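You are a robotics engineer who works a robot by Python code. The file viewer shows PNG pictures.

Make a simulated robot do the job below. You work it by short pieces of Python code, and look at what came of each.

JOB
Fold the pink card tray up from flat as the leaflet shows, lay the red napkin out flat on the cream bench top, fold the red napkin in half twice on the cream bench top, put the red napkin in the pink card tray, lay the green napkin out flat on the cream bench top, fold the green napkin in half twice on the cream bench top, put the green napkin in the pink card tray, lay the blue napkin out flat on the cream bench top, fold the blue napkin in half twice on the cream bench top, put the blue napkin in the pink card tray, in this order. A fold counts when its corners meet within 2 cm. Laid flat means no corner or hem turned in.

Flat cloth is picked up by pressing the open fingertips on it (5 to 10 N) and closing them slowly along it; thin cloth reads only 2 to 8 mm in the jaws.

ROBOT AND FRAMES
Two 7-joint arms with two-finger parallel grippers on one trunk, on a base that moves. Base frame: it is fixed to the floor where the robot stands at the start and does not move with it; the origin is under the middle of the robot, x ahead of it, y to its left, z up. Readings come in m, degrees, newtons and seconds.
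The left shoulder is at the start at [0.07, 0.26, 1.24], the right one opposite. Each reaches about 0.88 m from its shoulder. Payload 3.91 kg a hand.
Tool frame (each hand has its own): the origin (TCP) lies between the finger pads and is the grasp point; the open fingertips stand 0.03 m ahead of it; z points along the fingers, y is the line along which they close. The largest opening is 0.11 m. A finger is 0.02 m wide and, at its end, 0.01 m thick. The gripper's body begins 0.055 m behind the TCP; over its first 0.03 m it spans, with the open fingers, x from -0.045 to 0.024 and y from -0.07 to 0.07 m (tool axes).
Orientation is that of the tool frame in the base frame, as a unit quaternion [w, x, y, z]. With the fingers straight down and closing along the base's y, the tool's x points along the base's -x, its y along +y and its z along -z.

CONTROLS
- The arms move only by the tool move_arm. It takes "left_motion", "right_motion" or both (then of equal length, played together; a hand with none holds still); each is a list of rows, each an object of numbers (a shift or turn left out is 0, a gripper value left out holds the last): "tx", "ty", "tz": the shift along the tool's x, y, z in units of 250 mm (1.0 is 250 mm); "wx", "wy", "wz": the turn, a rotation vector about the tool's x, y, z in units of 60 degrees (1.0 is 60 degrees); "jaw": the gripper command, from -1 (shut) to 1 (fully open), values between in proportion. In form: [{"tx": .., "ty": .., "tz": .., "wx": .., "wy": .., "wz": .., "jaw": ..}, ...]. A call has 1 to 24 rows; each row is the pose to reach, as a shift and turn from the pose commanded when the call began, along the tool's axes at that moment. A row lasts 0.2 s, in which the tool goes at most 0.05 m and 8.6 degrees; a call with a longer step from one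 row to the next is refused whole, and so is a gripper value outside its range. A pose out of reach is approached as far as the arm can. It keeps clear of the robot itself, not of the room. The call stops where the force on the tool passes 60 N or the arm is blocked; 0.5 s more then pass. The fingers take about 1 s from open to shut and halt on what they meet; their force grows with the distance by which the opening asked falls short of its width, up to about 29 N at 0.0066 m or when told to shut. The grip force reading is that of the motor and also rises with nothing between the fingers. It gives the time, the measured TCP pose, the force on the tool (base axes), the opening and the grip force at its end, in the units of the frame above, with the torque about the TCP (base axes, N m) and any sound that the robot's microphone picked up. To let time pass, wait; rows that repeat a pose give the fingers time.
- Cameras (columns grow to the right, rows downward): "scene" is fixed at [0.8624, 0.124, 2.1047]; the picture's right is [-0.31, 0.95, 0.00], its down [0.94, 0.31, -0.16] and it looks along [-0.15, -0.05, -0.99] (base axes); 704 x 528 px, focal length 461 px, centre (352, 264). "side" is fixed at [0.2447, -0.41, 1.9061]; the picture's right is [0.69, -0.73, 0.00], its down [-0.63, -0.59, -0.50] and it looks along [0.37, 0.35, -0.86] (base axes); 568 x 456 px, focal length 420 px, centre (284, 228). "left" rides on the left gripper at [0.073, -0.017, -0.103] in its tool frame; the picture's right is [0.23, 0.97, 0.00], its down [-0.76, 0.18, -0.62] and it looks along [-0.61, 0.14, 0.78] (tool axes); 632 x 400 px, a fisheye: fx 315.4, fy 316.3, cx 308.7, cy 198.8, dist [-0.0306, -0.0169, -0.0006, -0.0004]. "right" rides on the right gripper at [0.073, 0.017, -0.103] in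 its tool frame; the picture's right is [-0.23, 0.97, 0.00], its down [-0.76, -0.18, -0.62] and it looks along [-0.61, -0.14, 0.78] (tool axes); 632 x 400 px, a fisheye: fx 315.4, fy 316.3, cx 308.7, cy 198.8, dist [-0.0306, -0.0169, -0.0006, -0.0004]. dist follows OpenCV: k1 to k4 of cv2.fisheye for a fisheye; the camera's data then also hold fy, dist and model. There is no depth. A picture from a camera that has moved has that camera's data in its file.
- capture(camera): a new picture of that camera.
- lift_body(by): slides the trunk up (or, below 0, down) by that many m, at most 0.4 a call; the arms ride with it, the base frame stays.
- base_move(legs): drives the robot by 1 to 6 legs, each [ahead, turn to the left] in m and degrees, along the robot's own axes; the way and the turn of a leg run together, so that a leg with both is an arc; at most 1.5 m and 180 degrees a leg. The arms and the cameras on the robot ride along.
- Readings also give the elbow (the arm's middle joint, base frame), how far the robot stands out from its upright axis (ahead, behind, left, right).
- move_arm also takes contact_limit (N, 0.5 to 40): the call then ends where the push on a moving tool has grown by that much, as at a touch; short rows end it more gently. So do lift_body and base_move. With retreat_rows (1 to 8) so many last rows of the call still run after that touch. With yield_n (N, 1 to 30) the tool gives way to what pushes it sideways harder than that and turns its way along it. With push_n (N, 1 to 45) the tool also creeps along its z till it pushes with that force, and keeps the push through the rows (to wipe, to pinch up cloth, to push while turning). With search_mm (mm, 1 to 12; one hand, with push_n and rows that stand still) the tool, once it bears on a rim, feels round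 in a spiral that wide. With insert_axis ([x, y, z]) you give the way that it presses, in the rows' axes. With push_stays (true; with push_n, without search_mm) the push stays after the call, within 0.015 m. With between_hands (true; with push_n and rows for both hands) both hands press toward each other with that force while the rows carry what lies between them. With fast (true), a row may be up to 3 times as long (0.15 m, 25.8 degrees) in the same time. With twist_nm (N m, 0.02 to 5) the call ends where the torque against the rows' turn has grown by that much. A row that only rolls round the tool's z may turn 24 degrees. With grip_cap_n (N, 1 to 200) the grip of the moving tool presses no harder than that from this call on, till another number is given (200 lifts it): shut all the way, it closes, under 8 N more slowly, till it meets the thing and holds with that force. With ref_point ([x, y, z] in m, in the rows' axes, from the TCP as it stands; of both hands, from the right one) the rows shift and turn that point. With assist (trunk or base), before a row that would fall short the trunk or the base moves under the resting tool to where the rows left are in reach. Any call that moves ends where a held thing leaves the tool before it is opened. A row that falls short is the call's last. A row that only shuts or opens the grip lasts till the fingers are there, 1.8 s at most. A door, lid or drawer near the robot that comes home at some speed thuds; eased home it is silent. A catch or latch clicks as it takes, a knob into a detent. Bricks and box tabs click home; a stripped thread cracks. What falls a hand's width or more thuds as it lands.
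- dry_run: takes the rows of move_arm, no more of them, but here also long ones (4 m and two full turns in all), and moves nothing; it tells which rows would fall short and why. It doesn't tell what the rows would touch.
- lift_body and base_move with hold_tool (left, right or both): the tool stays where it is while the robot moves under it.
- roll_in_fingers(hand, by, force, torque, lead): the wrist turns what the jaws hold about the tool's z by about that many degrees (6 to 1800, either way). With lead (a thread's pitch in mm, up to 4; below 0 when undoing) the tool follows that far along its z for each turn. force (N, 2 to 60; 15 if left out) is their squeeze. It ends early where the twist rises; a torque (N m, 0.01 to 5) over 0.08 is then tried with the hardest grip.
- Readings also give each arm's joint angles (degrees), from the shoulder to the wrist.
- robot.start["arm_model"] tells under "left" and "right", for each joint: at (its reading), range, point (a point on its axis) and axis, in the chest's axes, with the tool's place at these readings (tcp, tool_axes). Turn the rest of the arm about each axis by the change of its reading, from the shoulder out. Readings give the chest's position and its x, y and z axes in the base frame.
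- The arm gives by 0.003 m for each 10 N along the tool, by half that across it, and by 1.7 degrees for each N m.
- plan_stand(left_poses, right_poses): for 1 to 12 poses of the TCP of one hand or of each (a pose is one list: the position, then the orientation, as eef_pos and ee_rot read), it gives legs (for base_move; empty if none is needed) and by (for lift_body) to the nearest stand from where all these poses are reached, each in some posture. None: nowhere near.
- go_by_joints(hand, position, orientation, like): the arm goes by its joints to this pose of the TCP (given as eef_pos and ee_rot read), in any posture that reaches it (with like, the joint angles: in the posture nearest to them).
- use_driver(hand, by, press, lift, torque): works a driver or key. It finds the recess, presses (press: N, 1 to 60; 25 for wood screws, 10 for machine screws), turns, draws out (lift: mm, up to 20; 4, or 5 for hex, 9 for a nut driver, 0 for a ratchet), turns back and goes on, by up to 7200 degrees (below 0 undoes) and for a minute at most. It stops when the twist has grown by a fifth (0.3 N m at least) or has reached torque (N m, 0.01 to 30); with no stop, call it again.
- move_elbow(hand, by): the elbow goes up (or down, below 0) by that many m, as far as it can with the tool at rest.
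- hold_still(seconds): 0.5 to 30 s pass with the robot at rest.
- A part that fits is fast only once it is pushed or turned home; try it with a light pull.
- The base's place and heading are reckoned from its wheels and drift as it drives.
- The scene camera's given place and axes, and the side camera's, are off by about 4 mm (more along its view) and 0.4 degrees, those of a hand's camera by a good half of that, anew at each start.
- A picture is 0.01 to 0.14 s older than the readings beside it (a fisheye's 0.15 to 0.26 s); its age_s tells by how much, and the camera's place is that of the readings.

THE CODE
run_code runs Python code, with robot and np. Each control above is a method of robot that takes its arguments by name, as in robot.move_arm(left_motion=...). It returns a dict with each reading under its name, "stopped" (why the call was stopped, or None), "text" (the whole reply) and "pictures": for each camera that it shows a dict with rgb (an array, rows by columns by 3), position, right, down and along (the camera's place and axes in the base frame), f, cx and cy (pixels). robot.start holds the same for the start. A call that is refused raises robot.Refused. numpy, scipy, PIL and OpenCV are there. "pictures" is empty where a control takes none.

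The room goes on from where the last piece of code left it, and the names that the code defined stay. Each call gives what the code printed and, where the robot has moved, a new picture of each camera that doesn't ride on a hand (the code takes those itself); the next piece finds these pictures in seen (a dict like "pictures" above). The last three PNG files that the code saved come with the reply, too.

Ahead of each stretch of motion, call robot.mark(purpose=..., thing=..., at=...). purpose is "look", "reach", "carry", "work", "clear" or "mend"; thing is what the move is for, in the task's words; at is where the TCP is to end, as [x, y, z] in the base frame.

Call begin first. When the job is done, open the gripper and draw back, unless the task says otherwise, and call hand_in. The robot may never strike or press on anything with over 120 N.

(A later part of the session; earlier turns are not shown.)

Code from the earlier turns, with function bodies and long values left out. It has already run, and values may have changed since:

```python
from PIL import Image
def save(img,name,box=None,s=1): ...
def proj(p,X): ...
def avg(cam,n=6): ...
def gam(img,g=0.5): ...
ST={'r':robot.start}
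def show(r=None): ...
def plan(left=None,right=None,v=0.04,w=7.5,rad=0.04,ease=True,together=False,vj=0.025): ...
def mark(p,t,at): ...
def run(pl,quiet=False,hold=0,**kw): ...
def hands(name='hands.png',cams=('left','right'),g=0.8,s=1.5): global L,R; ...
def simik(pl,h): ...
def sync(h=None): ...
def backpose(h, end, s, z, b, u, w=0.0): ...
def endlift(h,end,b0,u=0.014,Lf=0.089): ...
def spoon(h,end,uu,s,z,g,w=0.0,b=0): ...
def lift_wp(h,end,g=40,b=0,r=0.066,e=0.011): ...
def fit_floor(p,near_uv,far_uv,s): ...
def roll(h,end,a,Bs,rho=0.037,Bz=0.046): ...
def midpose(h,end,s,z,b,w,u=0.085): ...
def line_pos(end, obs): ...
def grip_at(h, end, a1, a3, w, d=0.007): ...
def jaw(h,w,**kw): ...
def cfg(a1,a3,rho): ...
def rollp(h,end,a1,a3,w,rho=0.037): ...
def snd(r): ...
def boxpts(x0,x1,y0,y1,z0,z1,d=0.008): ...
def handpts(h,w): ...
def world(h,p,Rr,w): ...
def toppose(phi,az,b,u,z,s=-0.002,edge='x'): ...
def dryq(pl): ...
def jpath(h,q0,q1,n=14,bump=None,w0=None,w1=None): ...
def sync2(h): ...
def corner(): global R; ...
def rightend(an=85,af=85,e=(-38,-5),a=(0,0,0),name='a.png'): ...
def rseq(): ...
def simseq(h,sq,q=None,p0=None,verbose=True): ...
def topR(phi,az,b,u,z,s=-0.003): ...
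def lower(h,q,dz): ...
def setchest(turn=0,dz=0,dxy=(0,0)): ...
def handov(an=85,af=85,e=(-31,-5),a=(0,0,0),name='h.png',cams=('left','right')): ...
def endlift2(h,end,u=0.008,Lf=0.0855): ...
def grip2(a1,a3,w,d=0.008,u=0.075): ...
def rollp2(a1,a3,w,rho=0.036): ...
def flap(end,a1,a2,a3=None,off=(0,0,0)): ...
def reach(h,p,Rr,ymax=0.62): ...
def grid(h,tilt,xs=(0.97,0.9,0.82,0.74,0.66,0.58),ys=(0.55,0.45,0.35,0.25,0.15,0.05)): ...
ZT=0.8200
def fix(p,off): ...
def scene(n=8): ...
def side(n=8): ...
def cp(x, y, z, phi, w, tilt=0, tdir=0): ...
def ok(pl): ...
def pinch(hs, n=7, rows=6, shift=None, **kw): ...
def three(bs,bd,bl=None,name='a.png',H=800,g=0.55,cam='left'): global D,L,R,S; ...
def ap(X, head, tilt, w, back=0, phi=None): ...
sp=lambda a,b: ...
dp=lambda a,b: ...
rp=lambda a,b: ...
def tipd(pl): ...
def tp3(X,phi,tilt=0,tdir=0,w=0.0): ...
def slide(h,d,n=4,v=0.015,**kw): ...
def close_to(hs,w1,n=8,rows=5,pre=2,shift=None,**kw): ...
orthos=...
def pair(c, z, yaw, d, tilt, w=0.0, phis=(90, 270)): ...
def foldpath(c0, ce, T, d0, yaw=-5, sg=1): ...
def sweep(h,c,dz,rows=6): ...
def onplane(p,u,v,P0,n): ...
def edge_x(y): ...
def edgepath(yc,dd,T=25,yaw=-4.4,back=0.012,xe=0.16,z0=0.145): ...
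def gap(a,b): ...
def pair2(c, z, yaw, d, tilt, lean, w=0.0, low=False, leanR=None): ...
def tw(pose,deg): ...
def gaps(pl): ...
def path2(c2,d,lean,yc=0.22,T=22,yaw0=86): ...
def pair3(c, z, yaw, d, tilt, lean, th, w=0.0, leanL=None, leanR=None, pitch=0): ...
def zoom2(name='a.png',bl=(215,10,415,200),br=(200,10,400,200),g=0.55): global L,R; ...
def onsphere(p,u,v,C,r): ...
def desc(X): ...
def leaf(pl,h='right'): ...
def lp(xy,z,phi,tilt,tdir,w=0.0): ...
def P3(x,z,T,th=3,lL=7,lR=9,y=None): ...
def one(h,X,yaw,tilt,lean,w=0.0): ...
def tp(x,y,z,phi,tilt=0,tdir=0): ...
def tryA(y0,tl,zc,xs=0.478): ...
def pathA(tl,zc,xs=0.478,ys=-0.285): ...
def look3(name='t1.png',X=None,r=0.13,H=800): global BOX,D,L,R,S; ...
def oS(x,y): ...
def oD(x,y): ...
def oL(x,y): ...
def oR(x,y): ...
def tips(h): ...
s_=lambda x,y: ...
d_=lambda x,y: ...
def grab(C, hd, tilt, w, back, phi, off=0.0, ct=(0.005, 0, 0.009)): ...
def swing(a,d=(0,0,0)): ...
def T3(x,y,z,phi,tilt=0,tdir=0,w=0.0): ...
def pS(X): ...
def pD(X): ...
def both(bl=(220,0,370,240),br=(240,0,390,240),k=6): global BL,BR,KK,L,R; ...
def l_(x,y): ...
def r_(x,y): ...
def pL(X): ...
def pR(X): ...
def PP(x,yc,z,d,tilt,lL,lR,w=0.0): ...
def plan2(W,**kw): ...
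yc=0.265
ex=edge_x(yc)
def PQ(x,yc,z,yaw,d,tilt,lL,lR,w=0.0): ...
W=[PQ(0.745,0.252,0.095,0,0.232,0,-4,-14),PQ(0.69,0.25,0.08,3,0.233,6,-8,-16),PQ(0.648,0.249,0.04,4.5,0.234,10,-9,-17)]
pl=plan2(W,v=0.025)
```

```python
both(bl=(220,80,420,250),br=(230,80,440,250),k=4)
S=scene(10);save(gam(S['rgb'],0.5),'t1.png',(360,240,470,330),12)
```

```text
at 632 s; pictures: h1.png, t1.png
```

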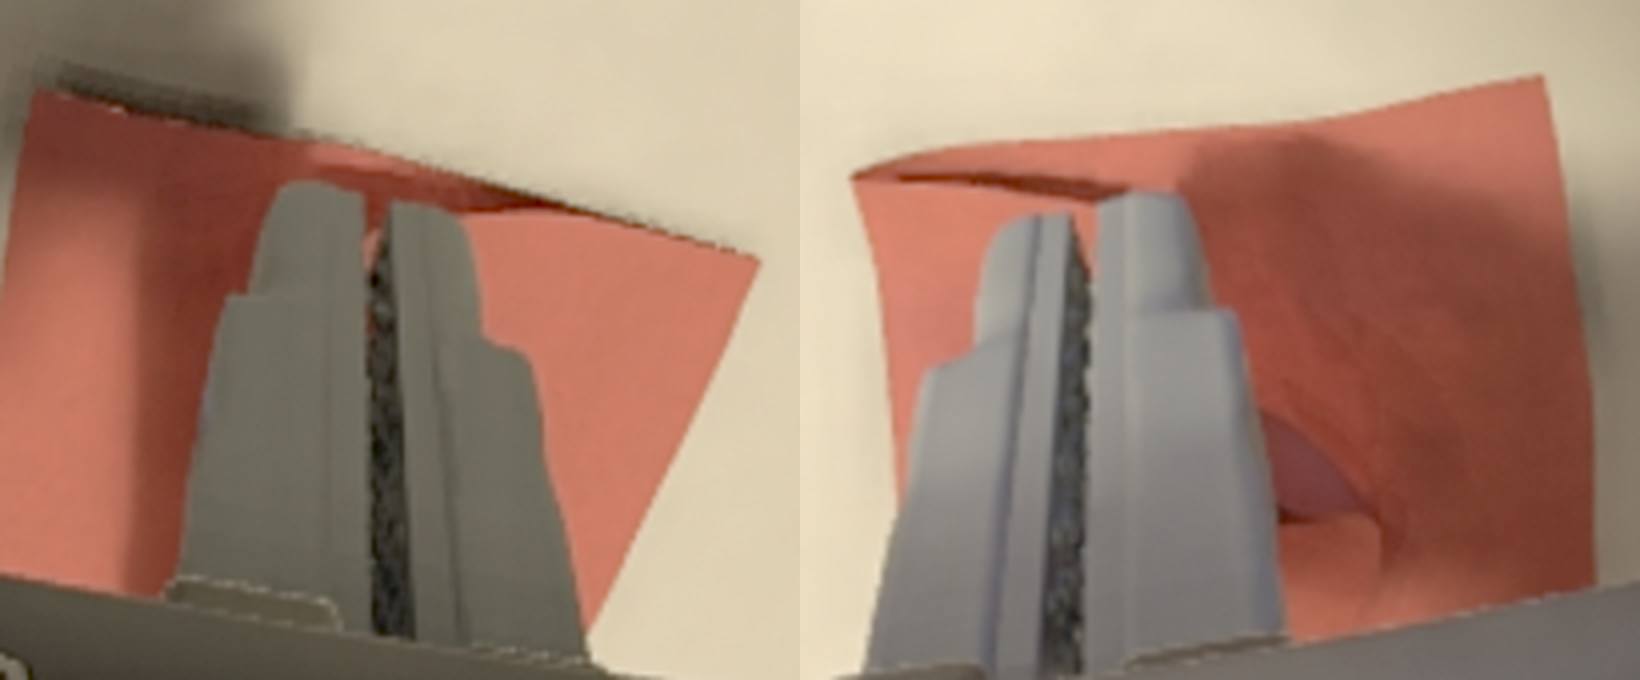

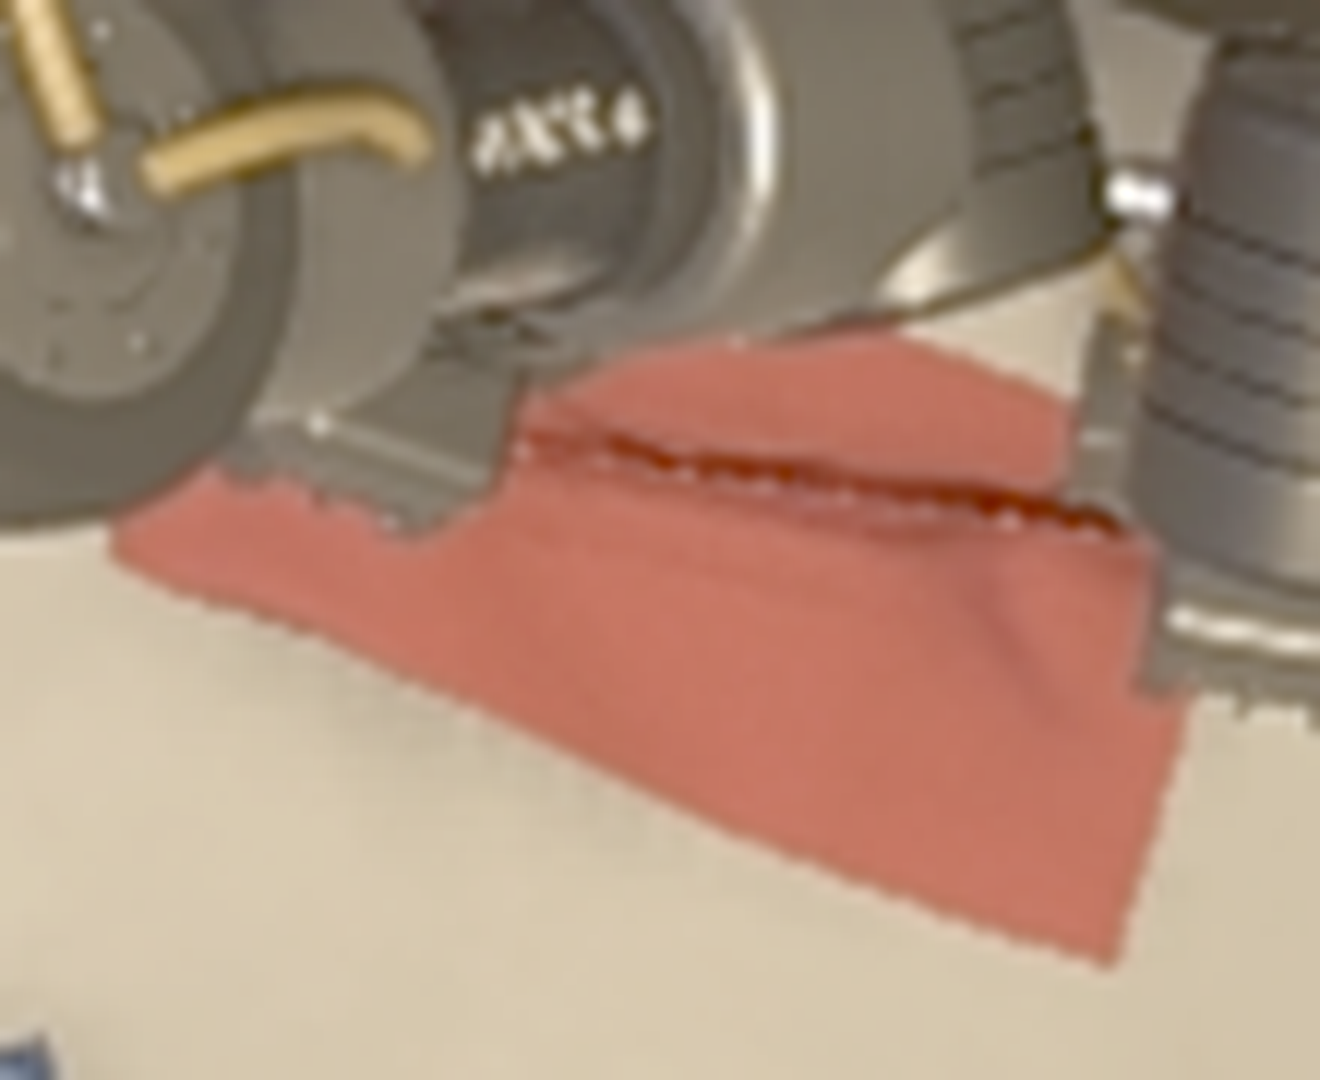

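```python
look3('t1.png',np.array([0.66,0.245,ZT+0.02]),0.17,900)
print(tips('left'),tips('right'));show()
```

```text
[0.6371 0.3666 0.8622] [0.6573 0.1339 0.8606]
t 631.9 stopped None {}
left [0.6322 0.3614 0.8914] z [ 0.162  0.172 -0.972] phi 96.0 F [-0.1, -0.3, -0.1] w 0.0017 g 12.0 
    q [77.2, 13.0, -124.7, 111.2, -68.5, -34.8, 91.9] el [0.6294, 0.5193, 1.2679]
right [0.6518 0.1422 0.8889] z [ 0.183 -0.276 -0.943] phi -88.9 F [-0.2, 0.3, -0.1] w 0.0017 g 29.0 
    q [79.1, -15.8, -131.1, 95.2, -72.6, -12.8, 125.7] el [0.7217, 0.0736, 1.2802]
at 632 s; pictures: t1.png, h1.png
```

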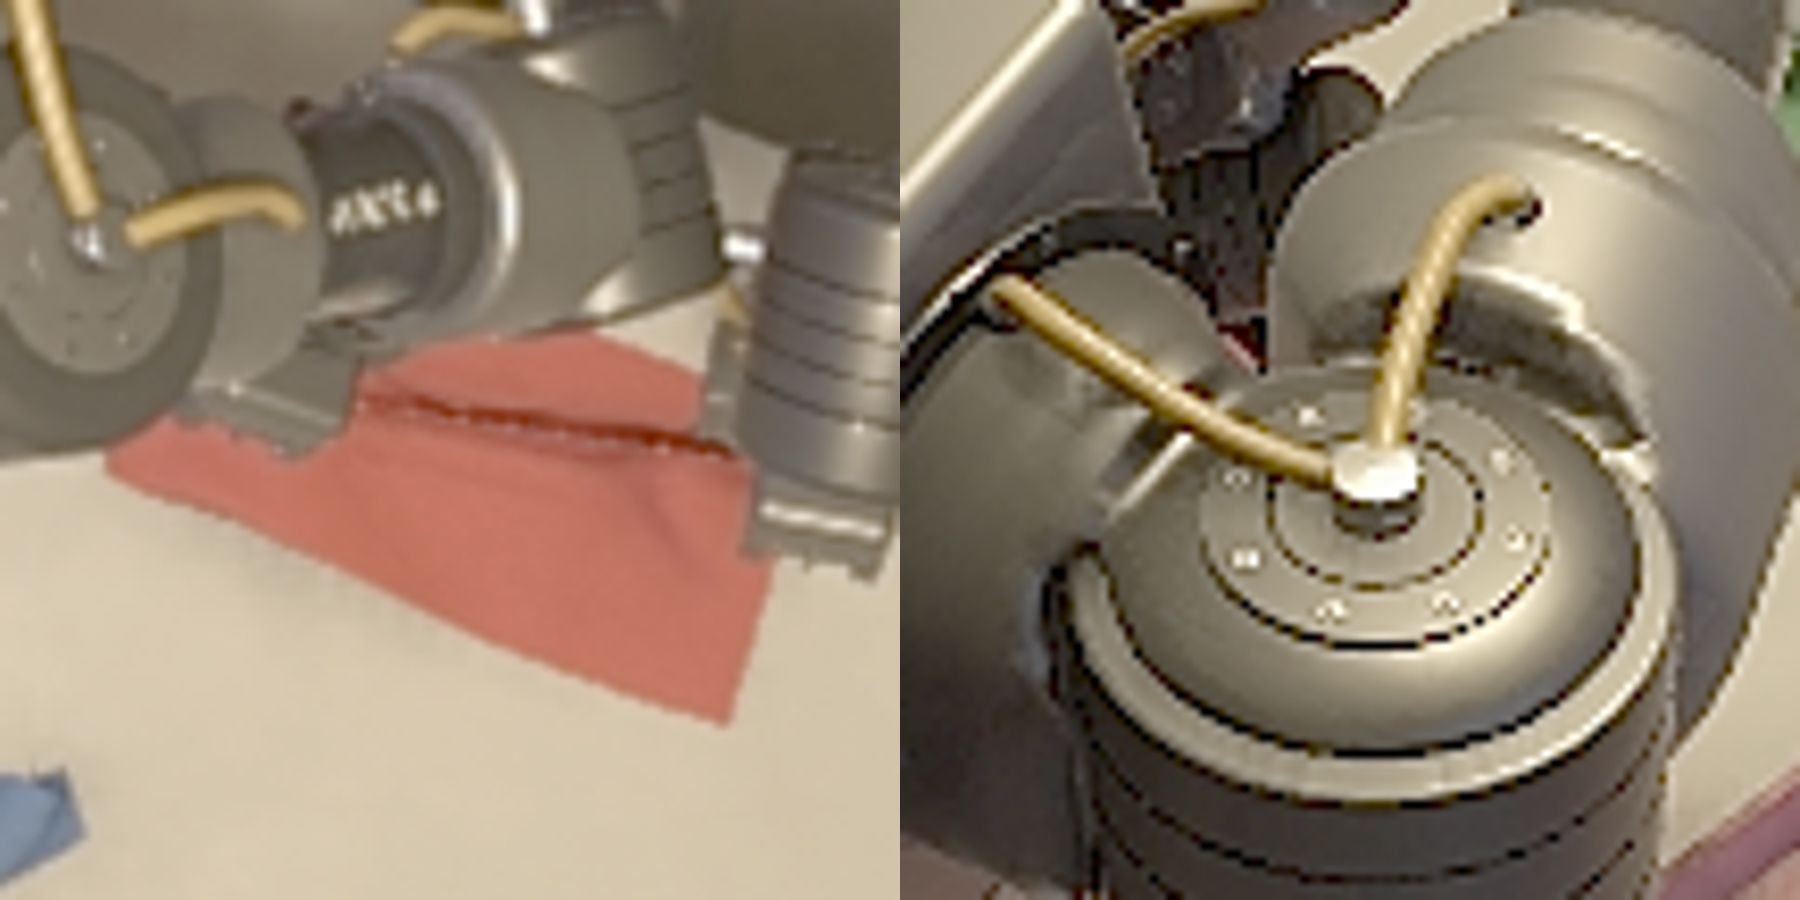

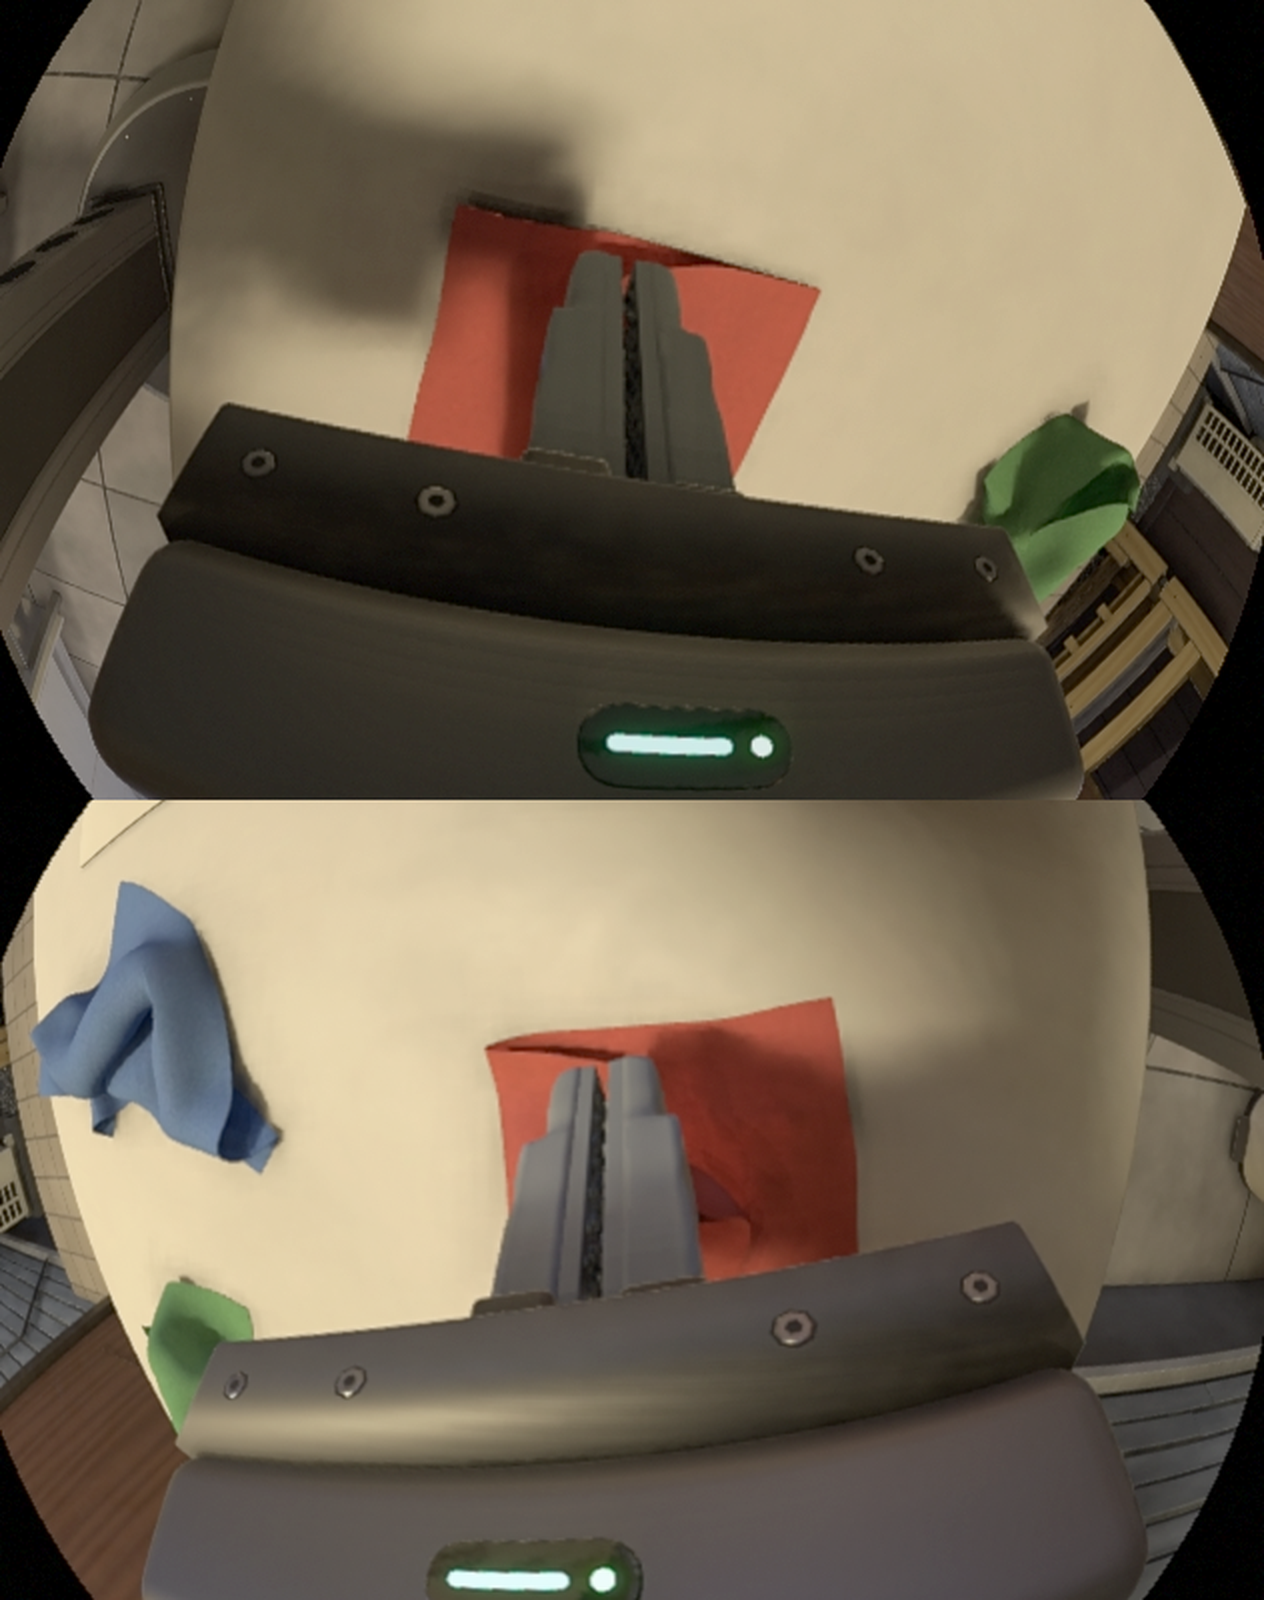

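```python
R=avg('right',8)
a=Image.fromarray(gam(R['rgb'],0.5)).crop((230,85,440,265)).resize((1470,1260),Image.LANCZOS);a.save('h1.png')
S=scene(8)
u,v=proj(S,np.array([0.66,0.2,ZT+0.02]));print(u,v)
Image.fromarray(gam(S['rgb'],0.6)).crop((int(u-45),int(v-35),int(u+55),int(v+35))).resize((1500,1050),Image.LANCZOS).save('a.png')
```

```text
400.8767630035437 279.77920791677286
at 632 s; pictures: h1.png, a.png
```

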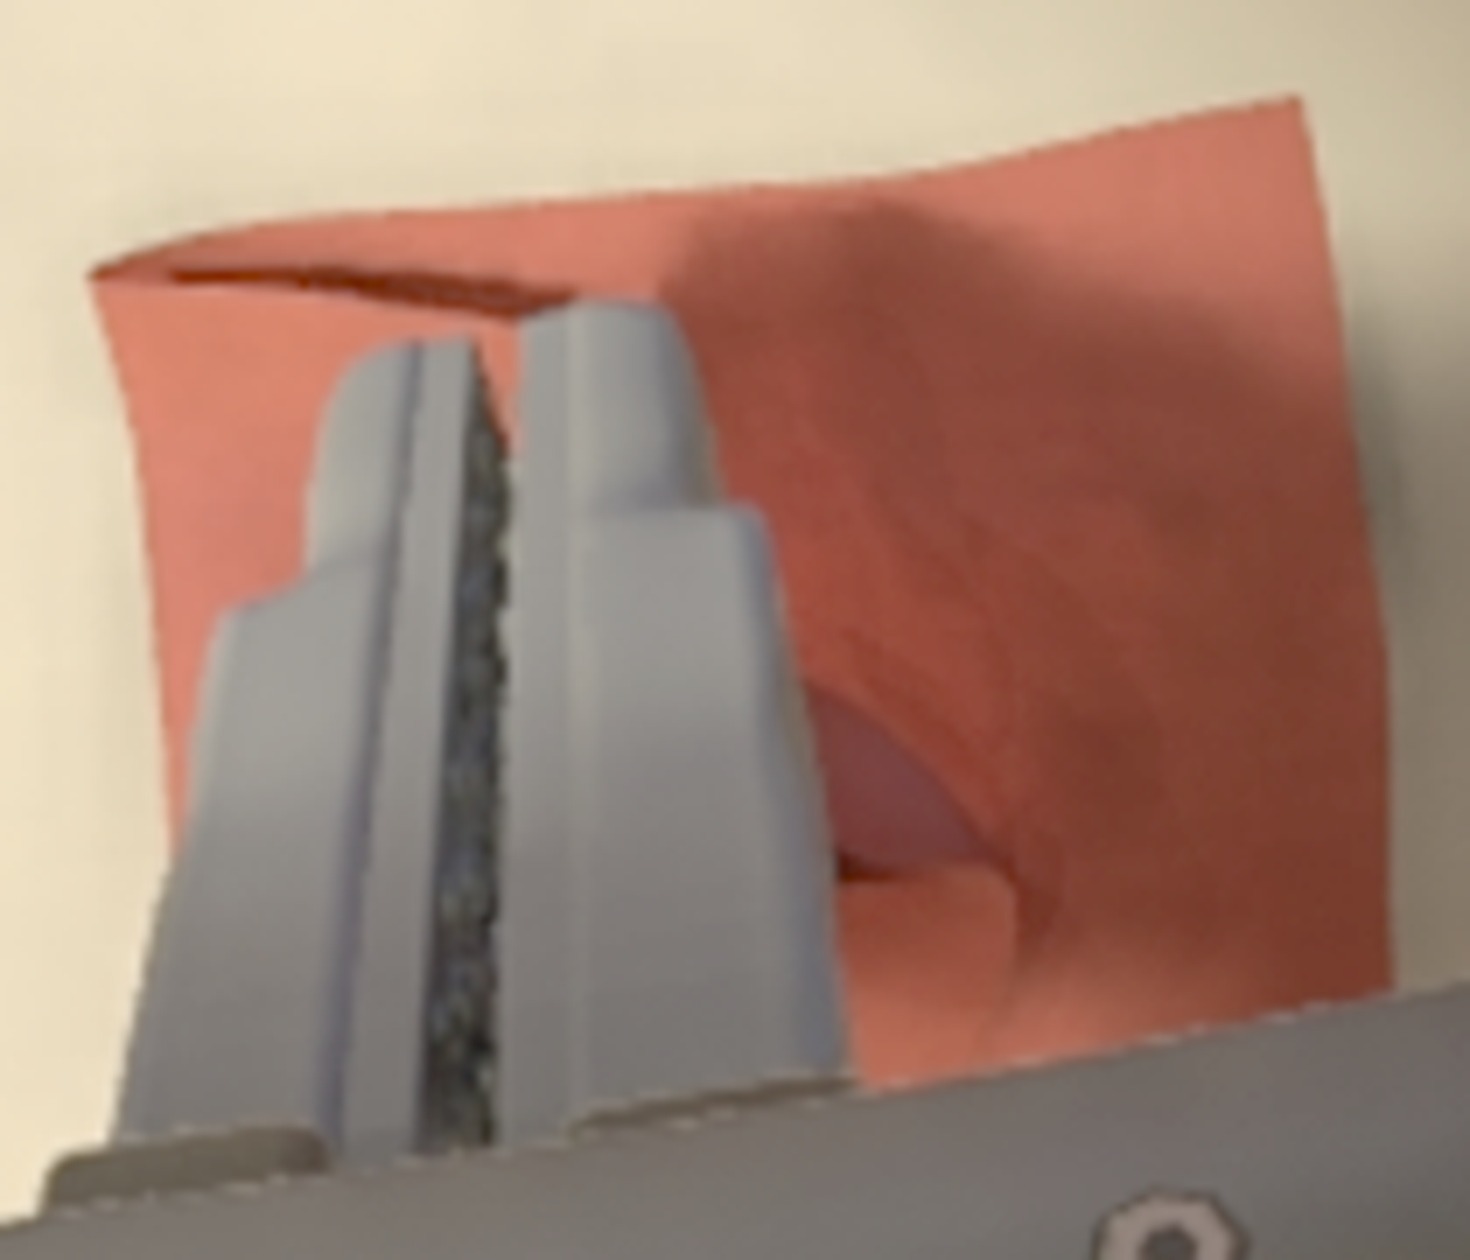

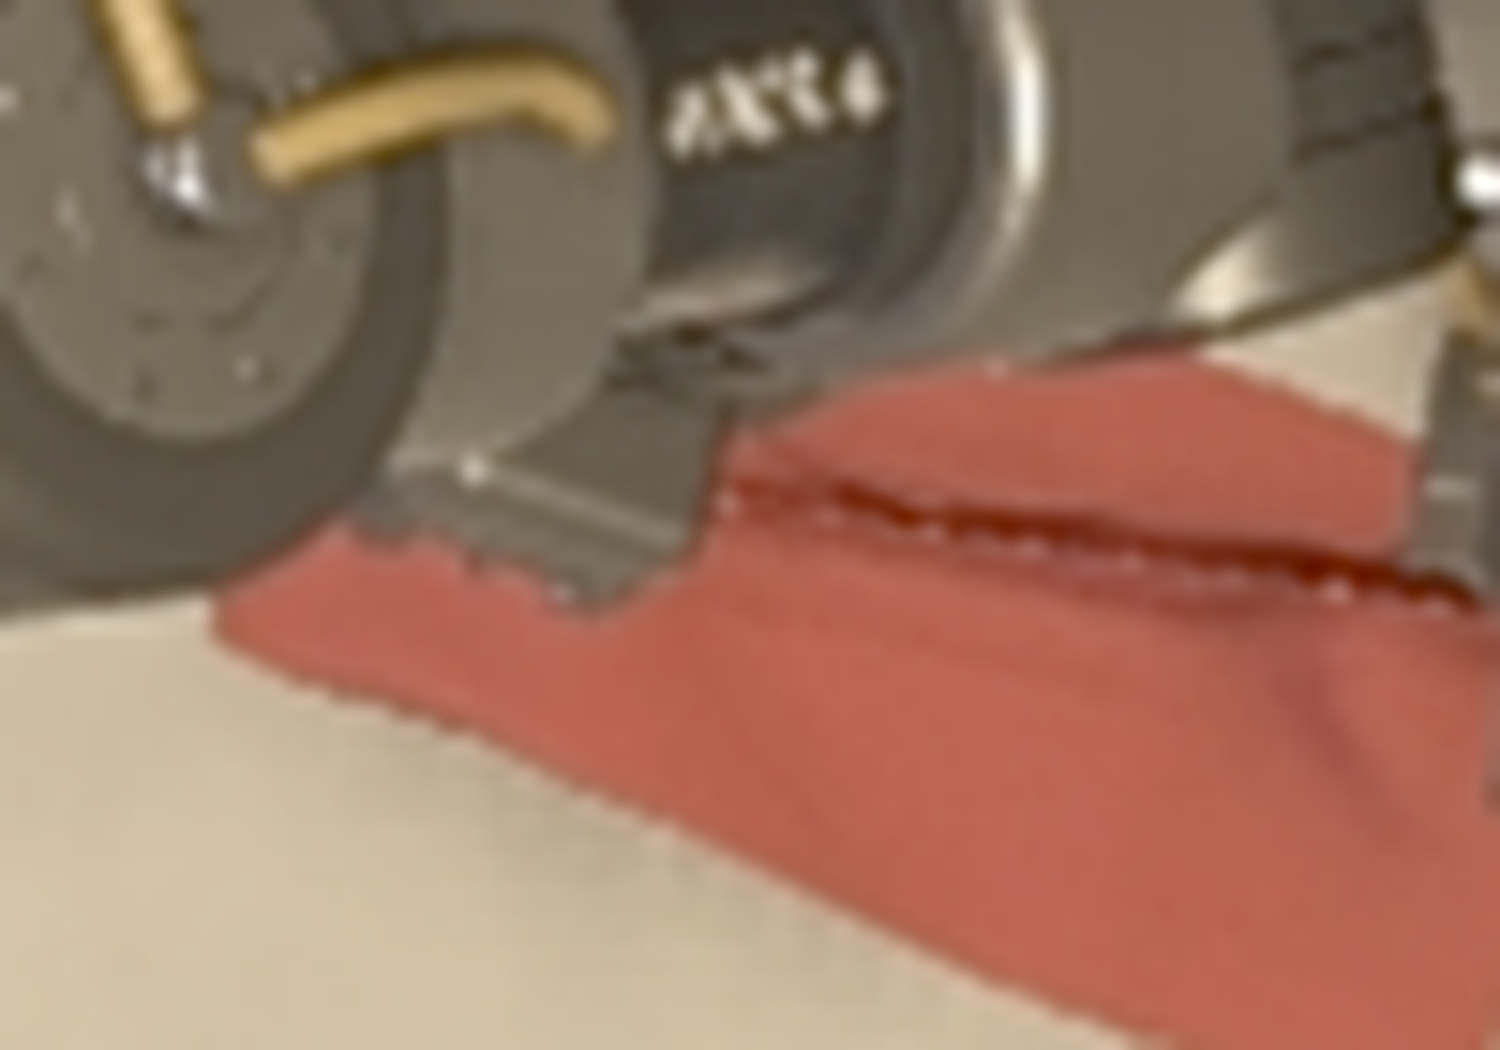

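```python
for lL in (-9,5,15):
  for lR in (-30,-40,-50):
    l=one('left',(0.633,0.366,0.036),4.5,10,lL);r=one('right',(0.685,0.135,0.055),4.5,10,lR)
    pl=plan(left=[l],right=[r],together=True,v=0.025,w=6)
    print(lL,lR,dryq(pl)[:90],np.round(gaps(pl),3),np.round(simik(pl,'left')[0].max(),3))
```

```text
-9 -30 right hand would fall short: row 1, 2, 3 (row 1: the arm would meet the other arm; short b 0.003 0.52
-9 -40 right hand would fall short: row 1, 2, 3, 4, 5, 6 (row 1: the arm would meet the other arm 0.002 0.52
-9 -50 right hand would fall short: row 2, 3, 4, 5, 6, 7, 8 (row 2: the arm would meet the other  0.001 0.52
5 -30 every row is in reach 0.03 0.6
5 -40 right hand would fall short: row 2, 4, 5, 6 (row 2: the arm would meet the other arm; shor 0.004 0.6
5 -50 right hand would fall short: row 2, 3, 4, 5, 6, 7, 8 (row 2: the arm would meet the other  0.001 0.6
15 -30 every row is in reach 0.034 0.64
15 -40 right hand would fall short: row 4, 5, 6 (row 4: joint 2, 5 at its end (1 is at the should 0.03 0.64
15 -50 right hand would fall short: row 2, 4, 5, 6, 7, 8 (row 2: the arm would meet the other arm 0.004 0.64
at 632 s; pictures: scene, side
```

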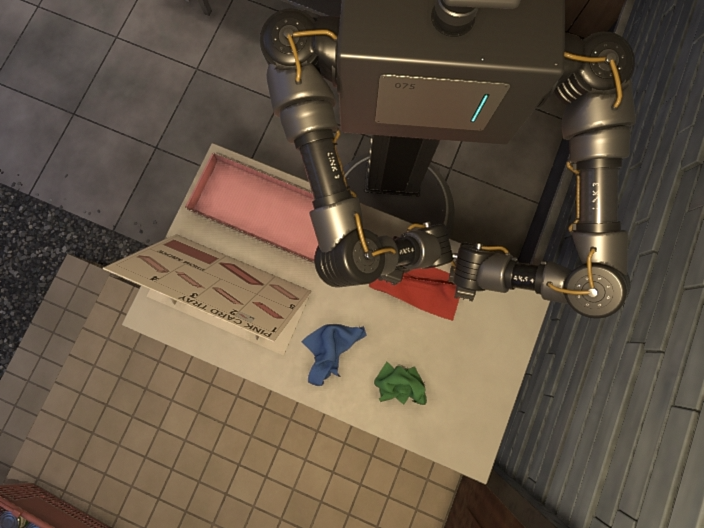

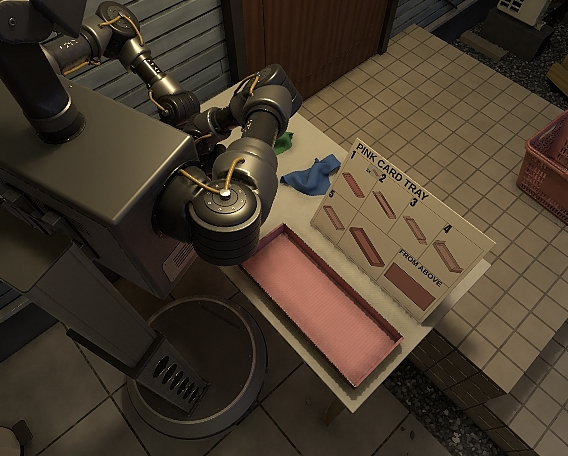

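```python
l=one('left',(0.617,0.366,0.022),4.5,10,5);r=one('right',(0.668,0.139,0.052),4.5,10,-31)
pl=plan(left=[l],right=[r],together=True,v=0.012,w=4)
print(gaps(pl),len(pl['left']))
if ok(pl) and gaps(pl)>=0.02:
    mark('work','red napkin',l[0]);run(pl)
    look3('t1.png',np.array([0.66,0.245,ZT+0.02]),0.17,900)
```

```text
0.028 6
t 633.6 stopped None {}
left [0.6109 0.3688 0.8737] z [ 0.183 -0.07  -0.981] phi 93.6 F [1.0, -2.5, -0.8] w 0.0017 g 11.9 
    q [72.2, 28.3, -123.0, 114.5, -47.0, -38.7, 66.6] el [0.5689, 0.6021, 1.2485]
right [0.6627 0.1536 0.8962] z [ 0.188 -0.486 -0.854] phi -91.8 F [-0.8, 2.9, 1.0] w 0.0017 g 29.6 
    q [75.7, -23.7, -131.8, 77.7, -83.6, -1.3, 118.5] el [0.6847, 0.1141, 1.2679]
at 634 s; pictures: scene, side, t1.png, h1.png
```

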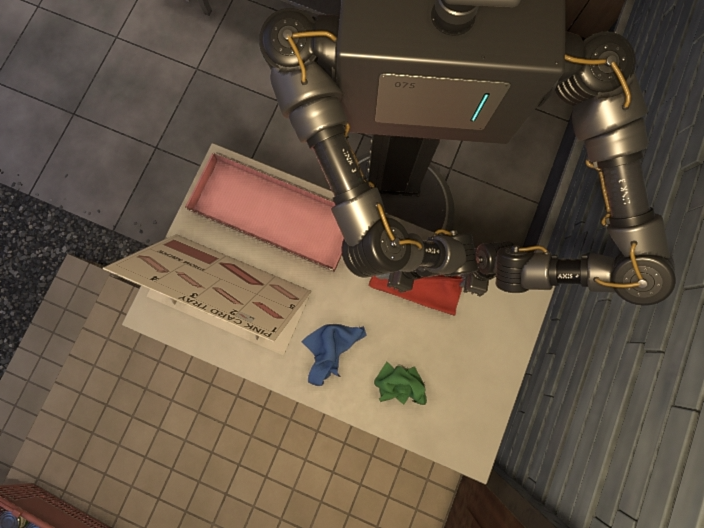

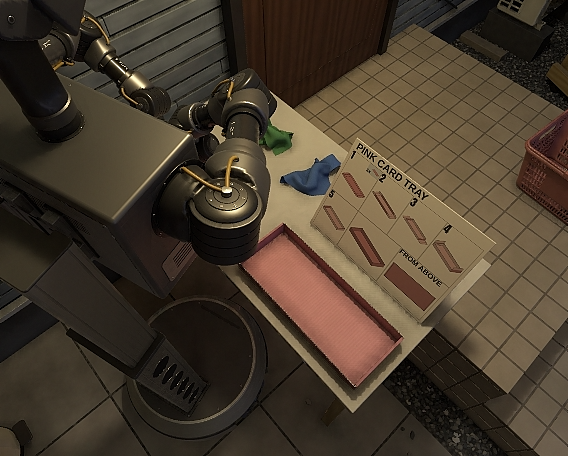

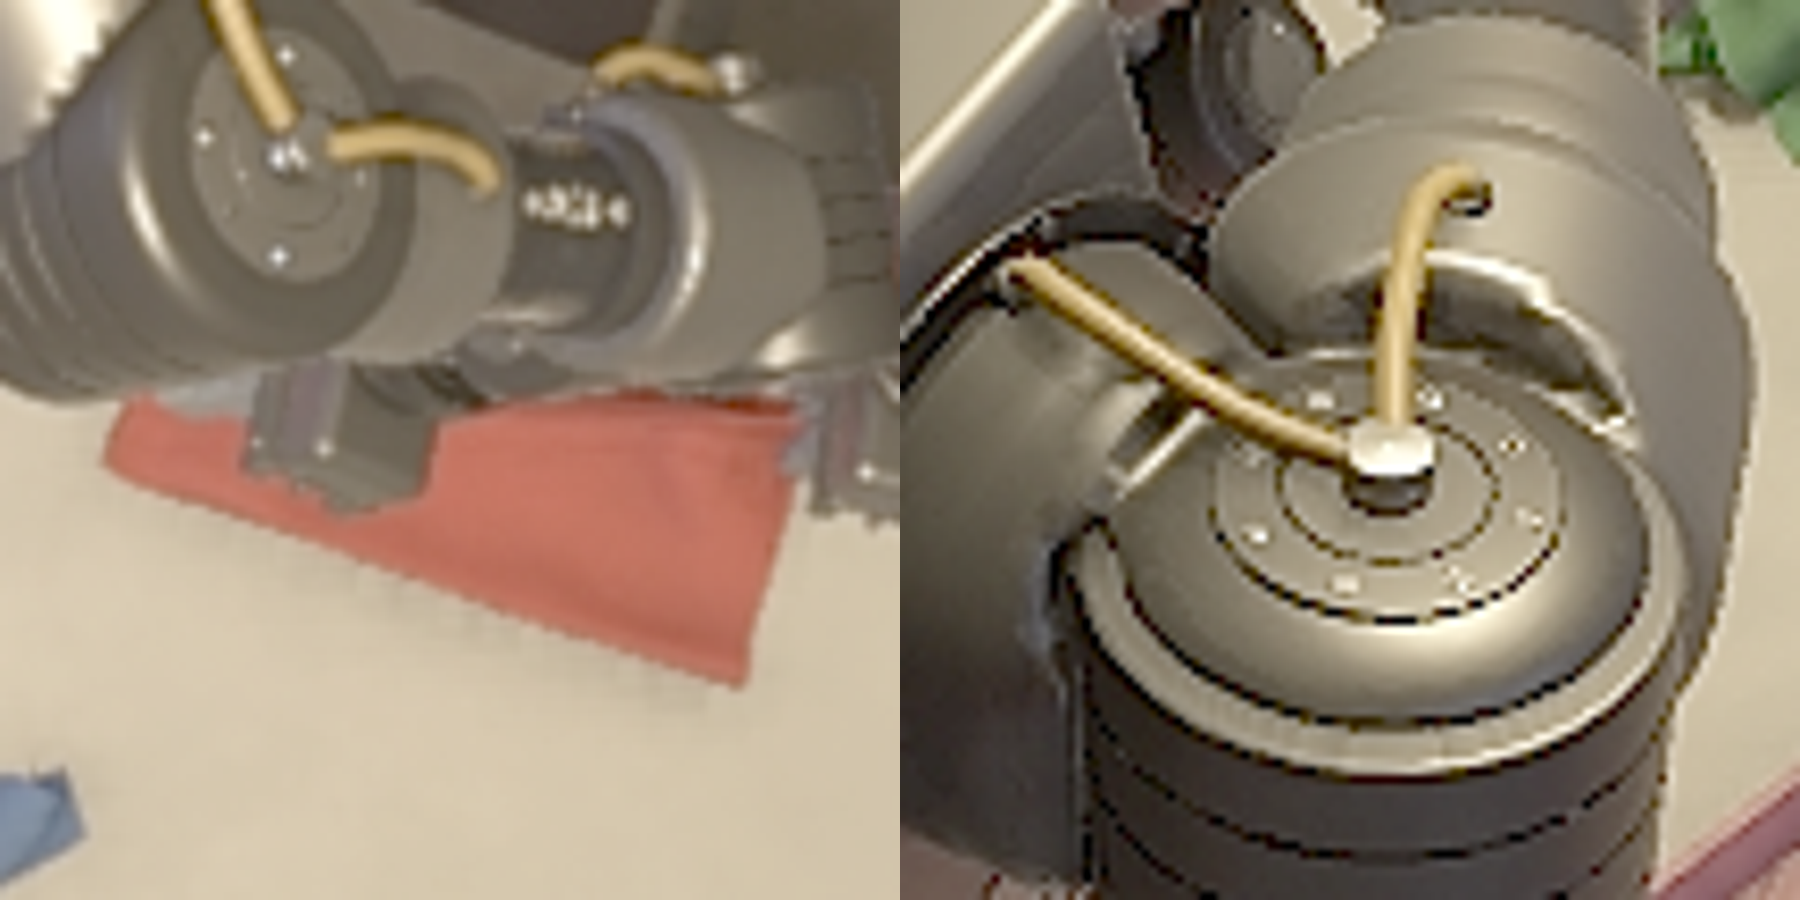

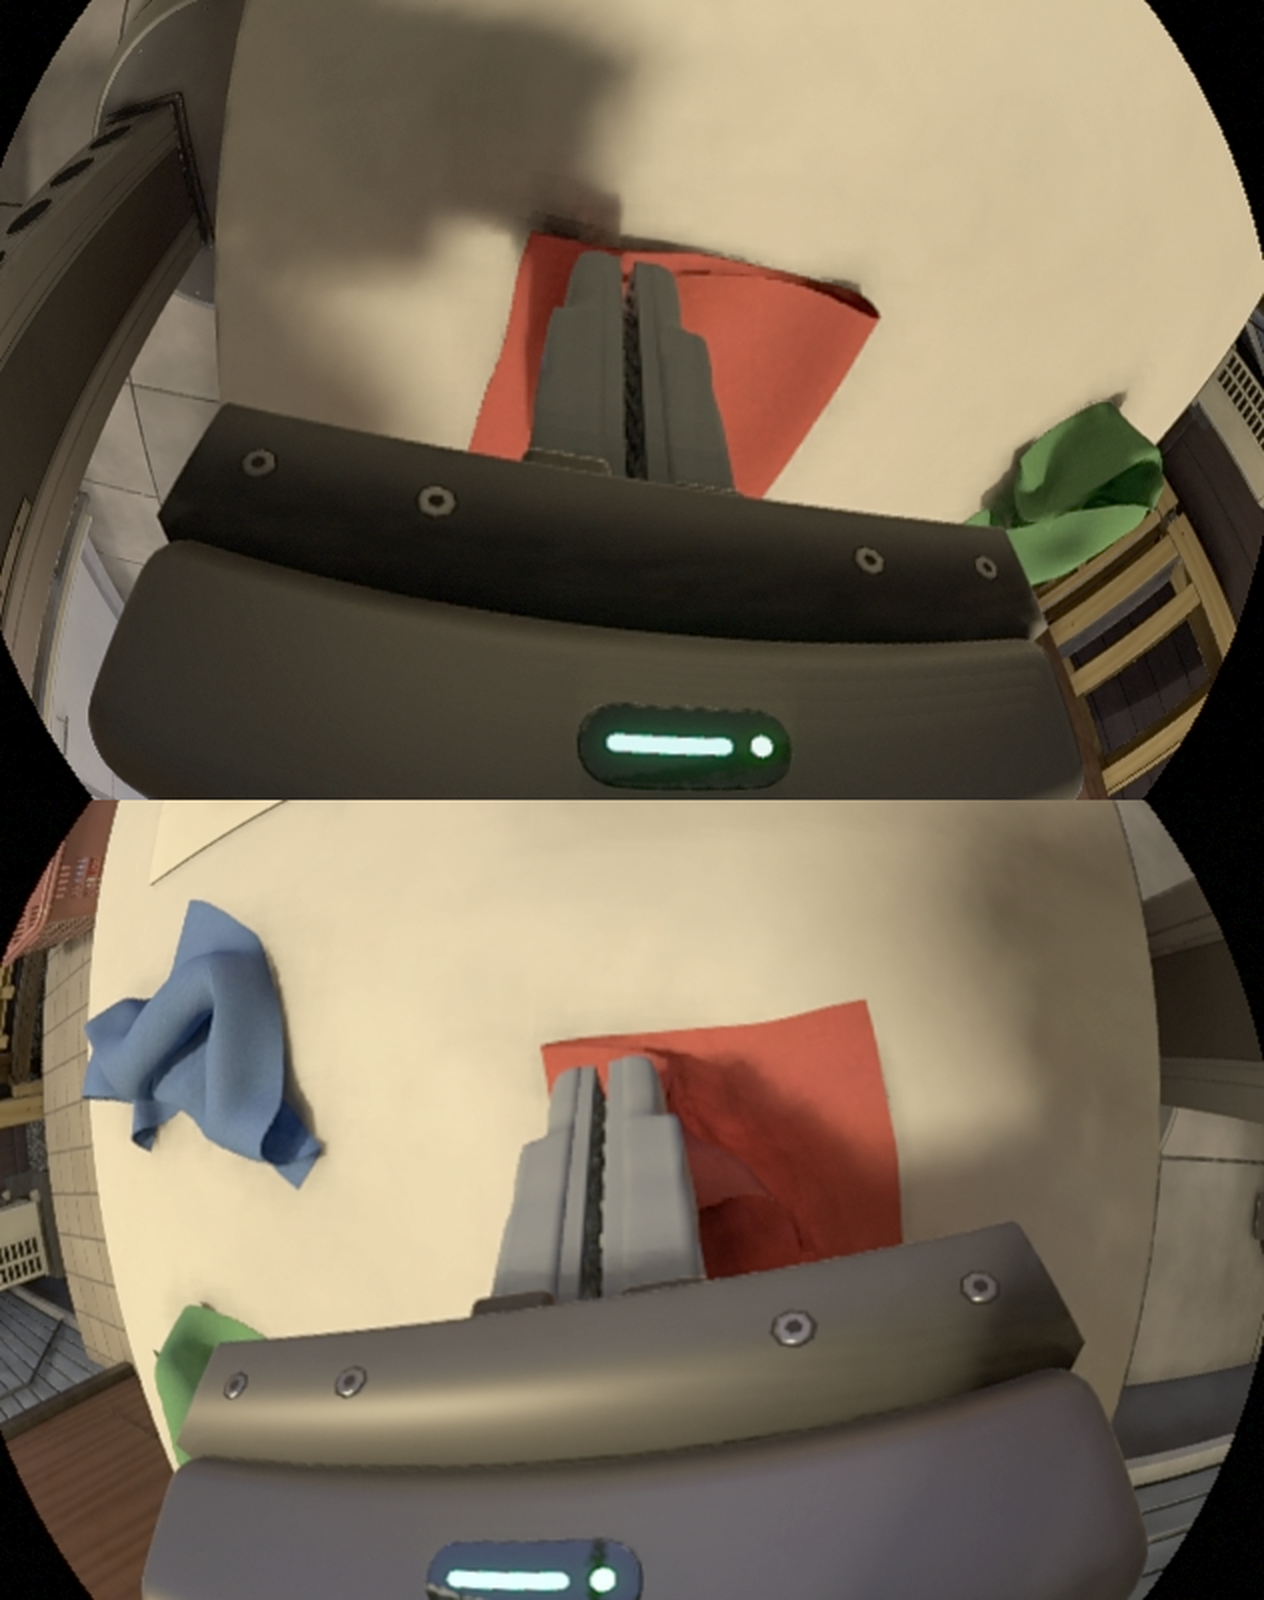

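```python
R=avg('right',10);L=avg('left',6)
a=Image.fromarray(gam(R['rgb'],0.45)).crop((260,90,470,260)).resize((1680,1360),Image.LANCZOS);a.save('h1.png')
orthos('a.png',0.55,0.78,0.08,0.42,2700)
print(tips('left'),tips('right'))
```

```text
[0.6164 0.3667 0.8443] [0.6683 0.139  0.8706]
at 634 s; pictures: h1.png
```

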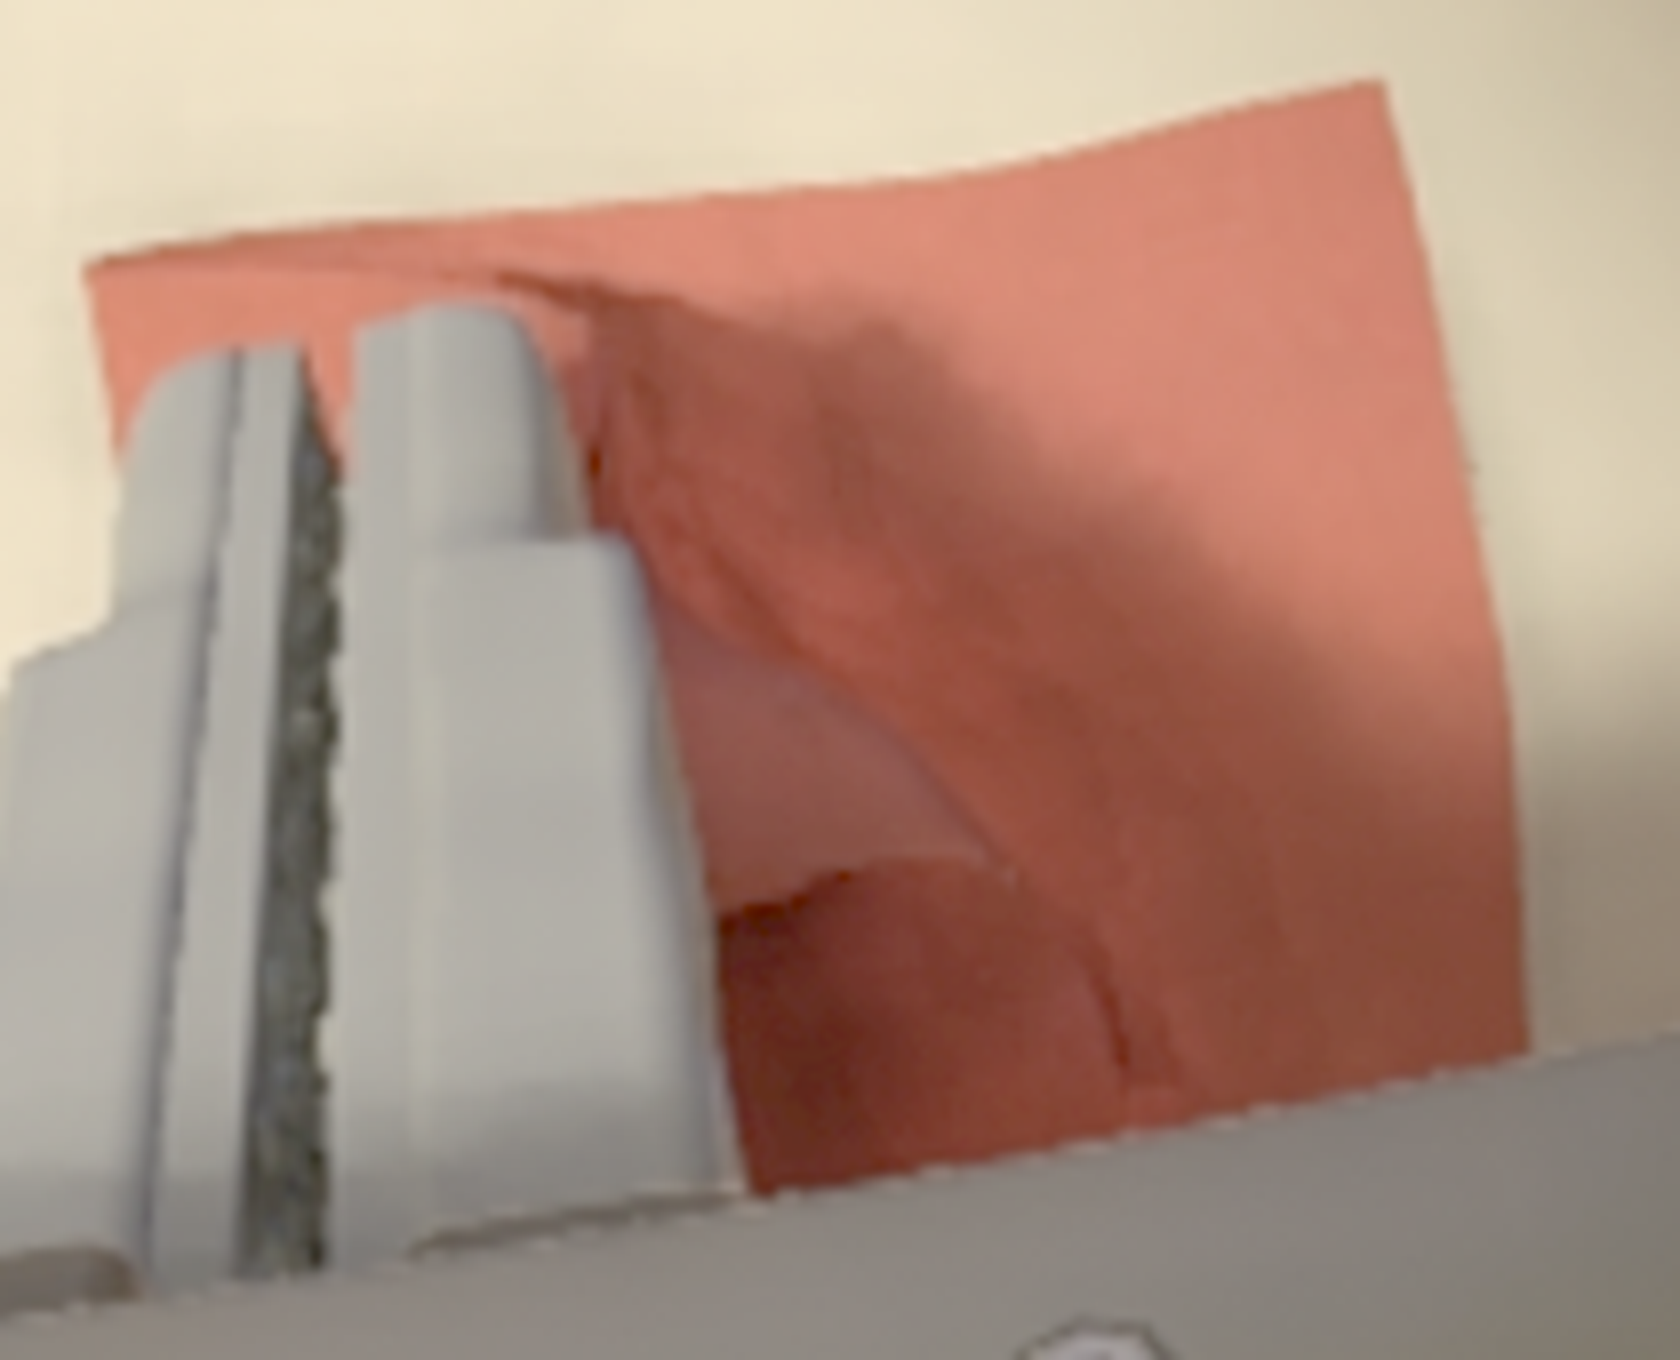

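```python
r1=one('right',(0.652,0.139,0.028),4.5,10,-22)
pl=plan(right=[r1],v=0.012,w=4)
mark('work','red napkin',r1[0]);run(pl,quiet=True);print(ST['r']['right_contact_force'])
r2=one('right',(0.650,0.128,0.05),4.5,8,-15,0.035);r3=one('right',(0.635,0.10,0.11),-4.4,0,10,0.05)
mark('clear','red napkin',r3[0]);jaw('right',0.028)
pl=plan(right=[r2,r3],v=0.025,w=7)
if ok(pl): run(pl)
look3('t1.png',np.array([0.66,0.245,ZT+0.02]),0.17,900)
```

```text
[-0.2, 1.7, -0.5]
t 637.6 stopped None {}
left [0.6111 0.3682 0.8719] z [ 0.183 -0.07  -0.981] phi 93.6 F [0.2, 0.6, -0.4] w 0.0017 g 11.3 
    q [72.3, 28.4, -122.9, 114.5, -47.0, -38.6, 66.5] el [0.5687, 0.6028, 1.2487]
right [0.6351 0.0915 0.9574] z [ 0.013  0.191 -0.982] phi -94.7 F [-0.2, 0.0, 0.3] w 0.0498 g 0.1 
    q [82.2, 15.7, -119.8, 126.7, -57.4, -30.8, 121.3] el [0.7856, -0.1209, 1.3041]
at 638 s; pictures: scene, side, t1.png, h1.png
```

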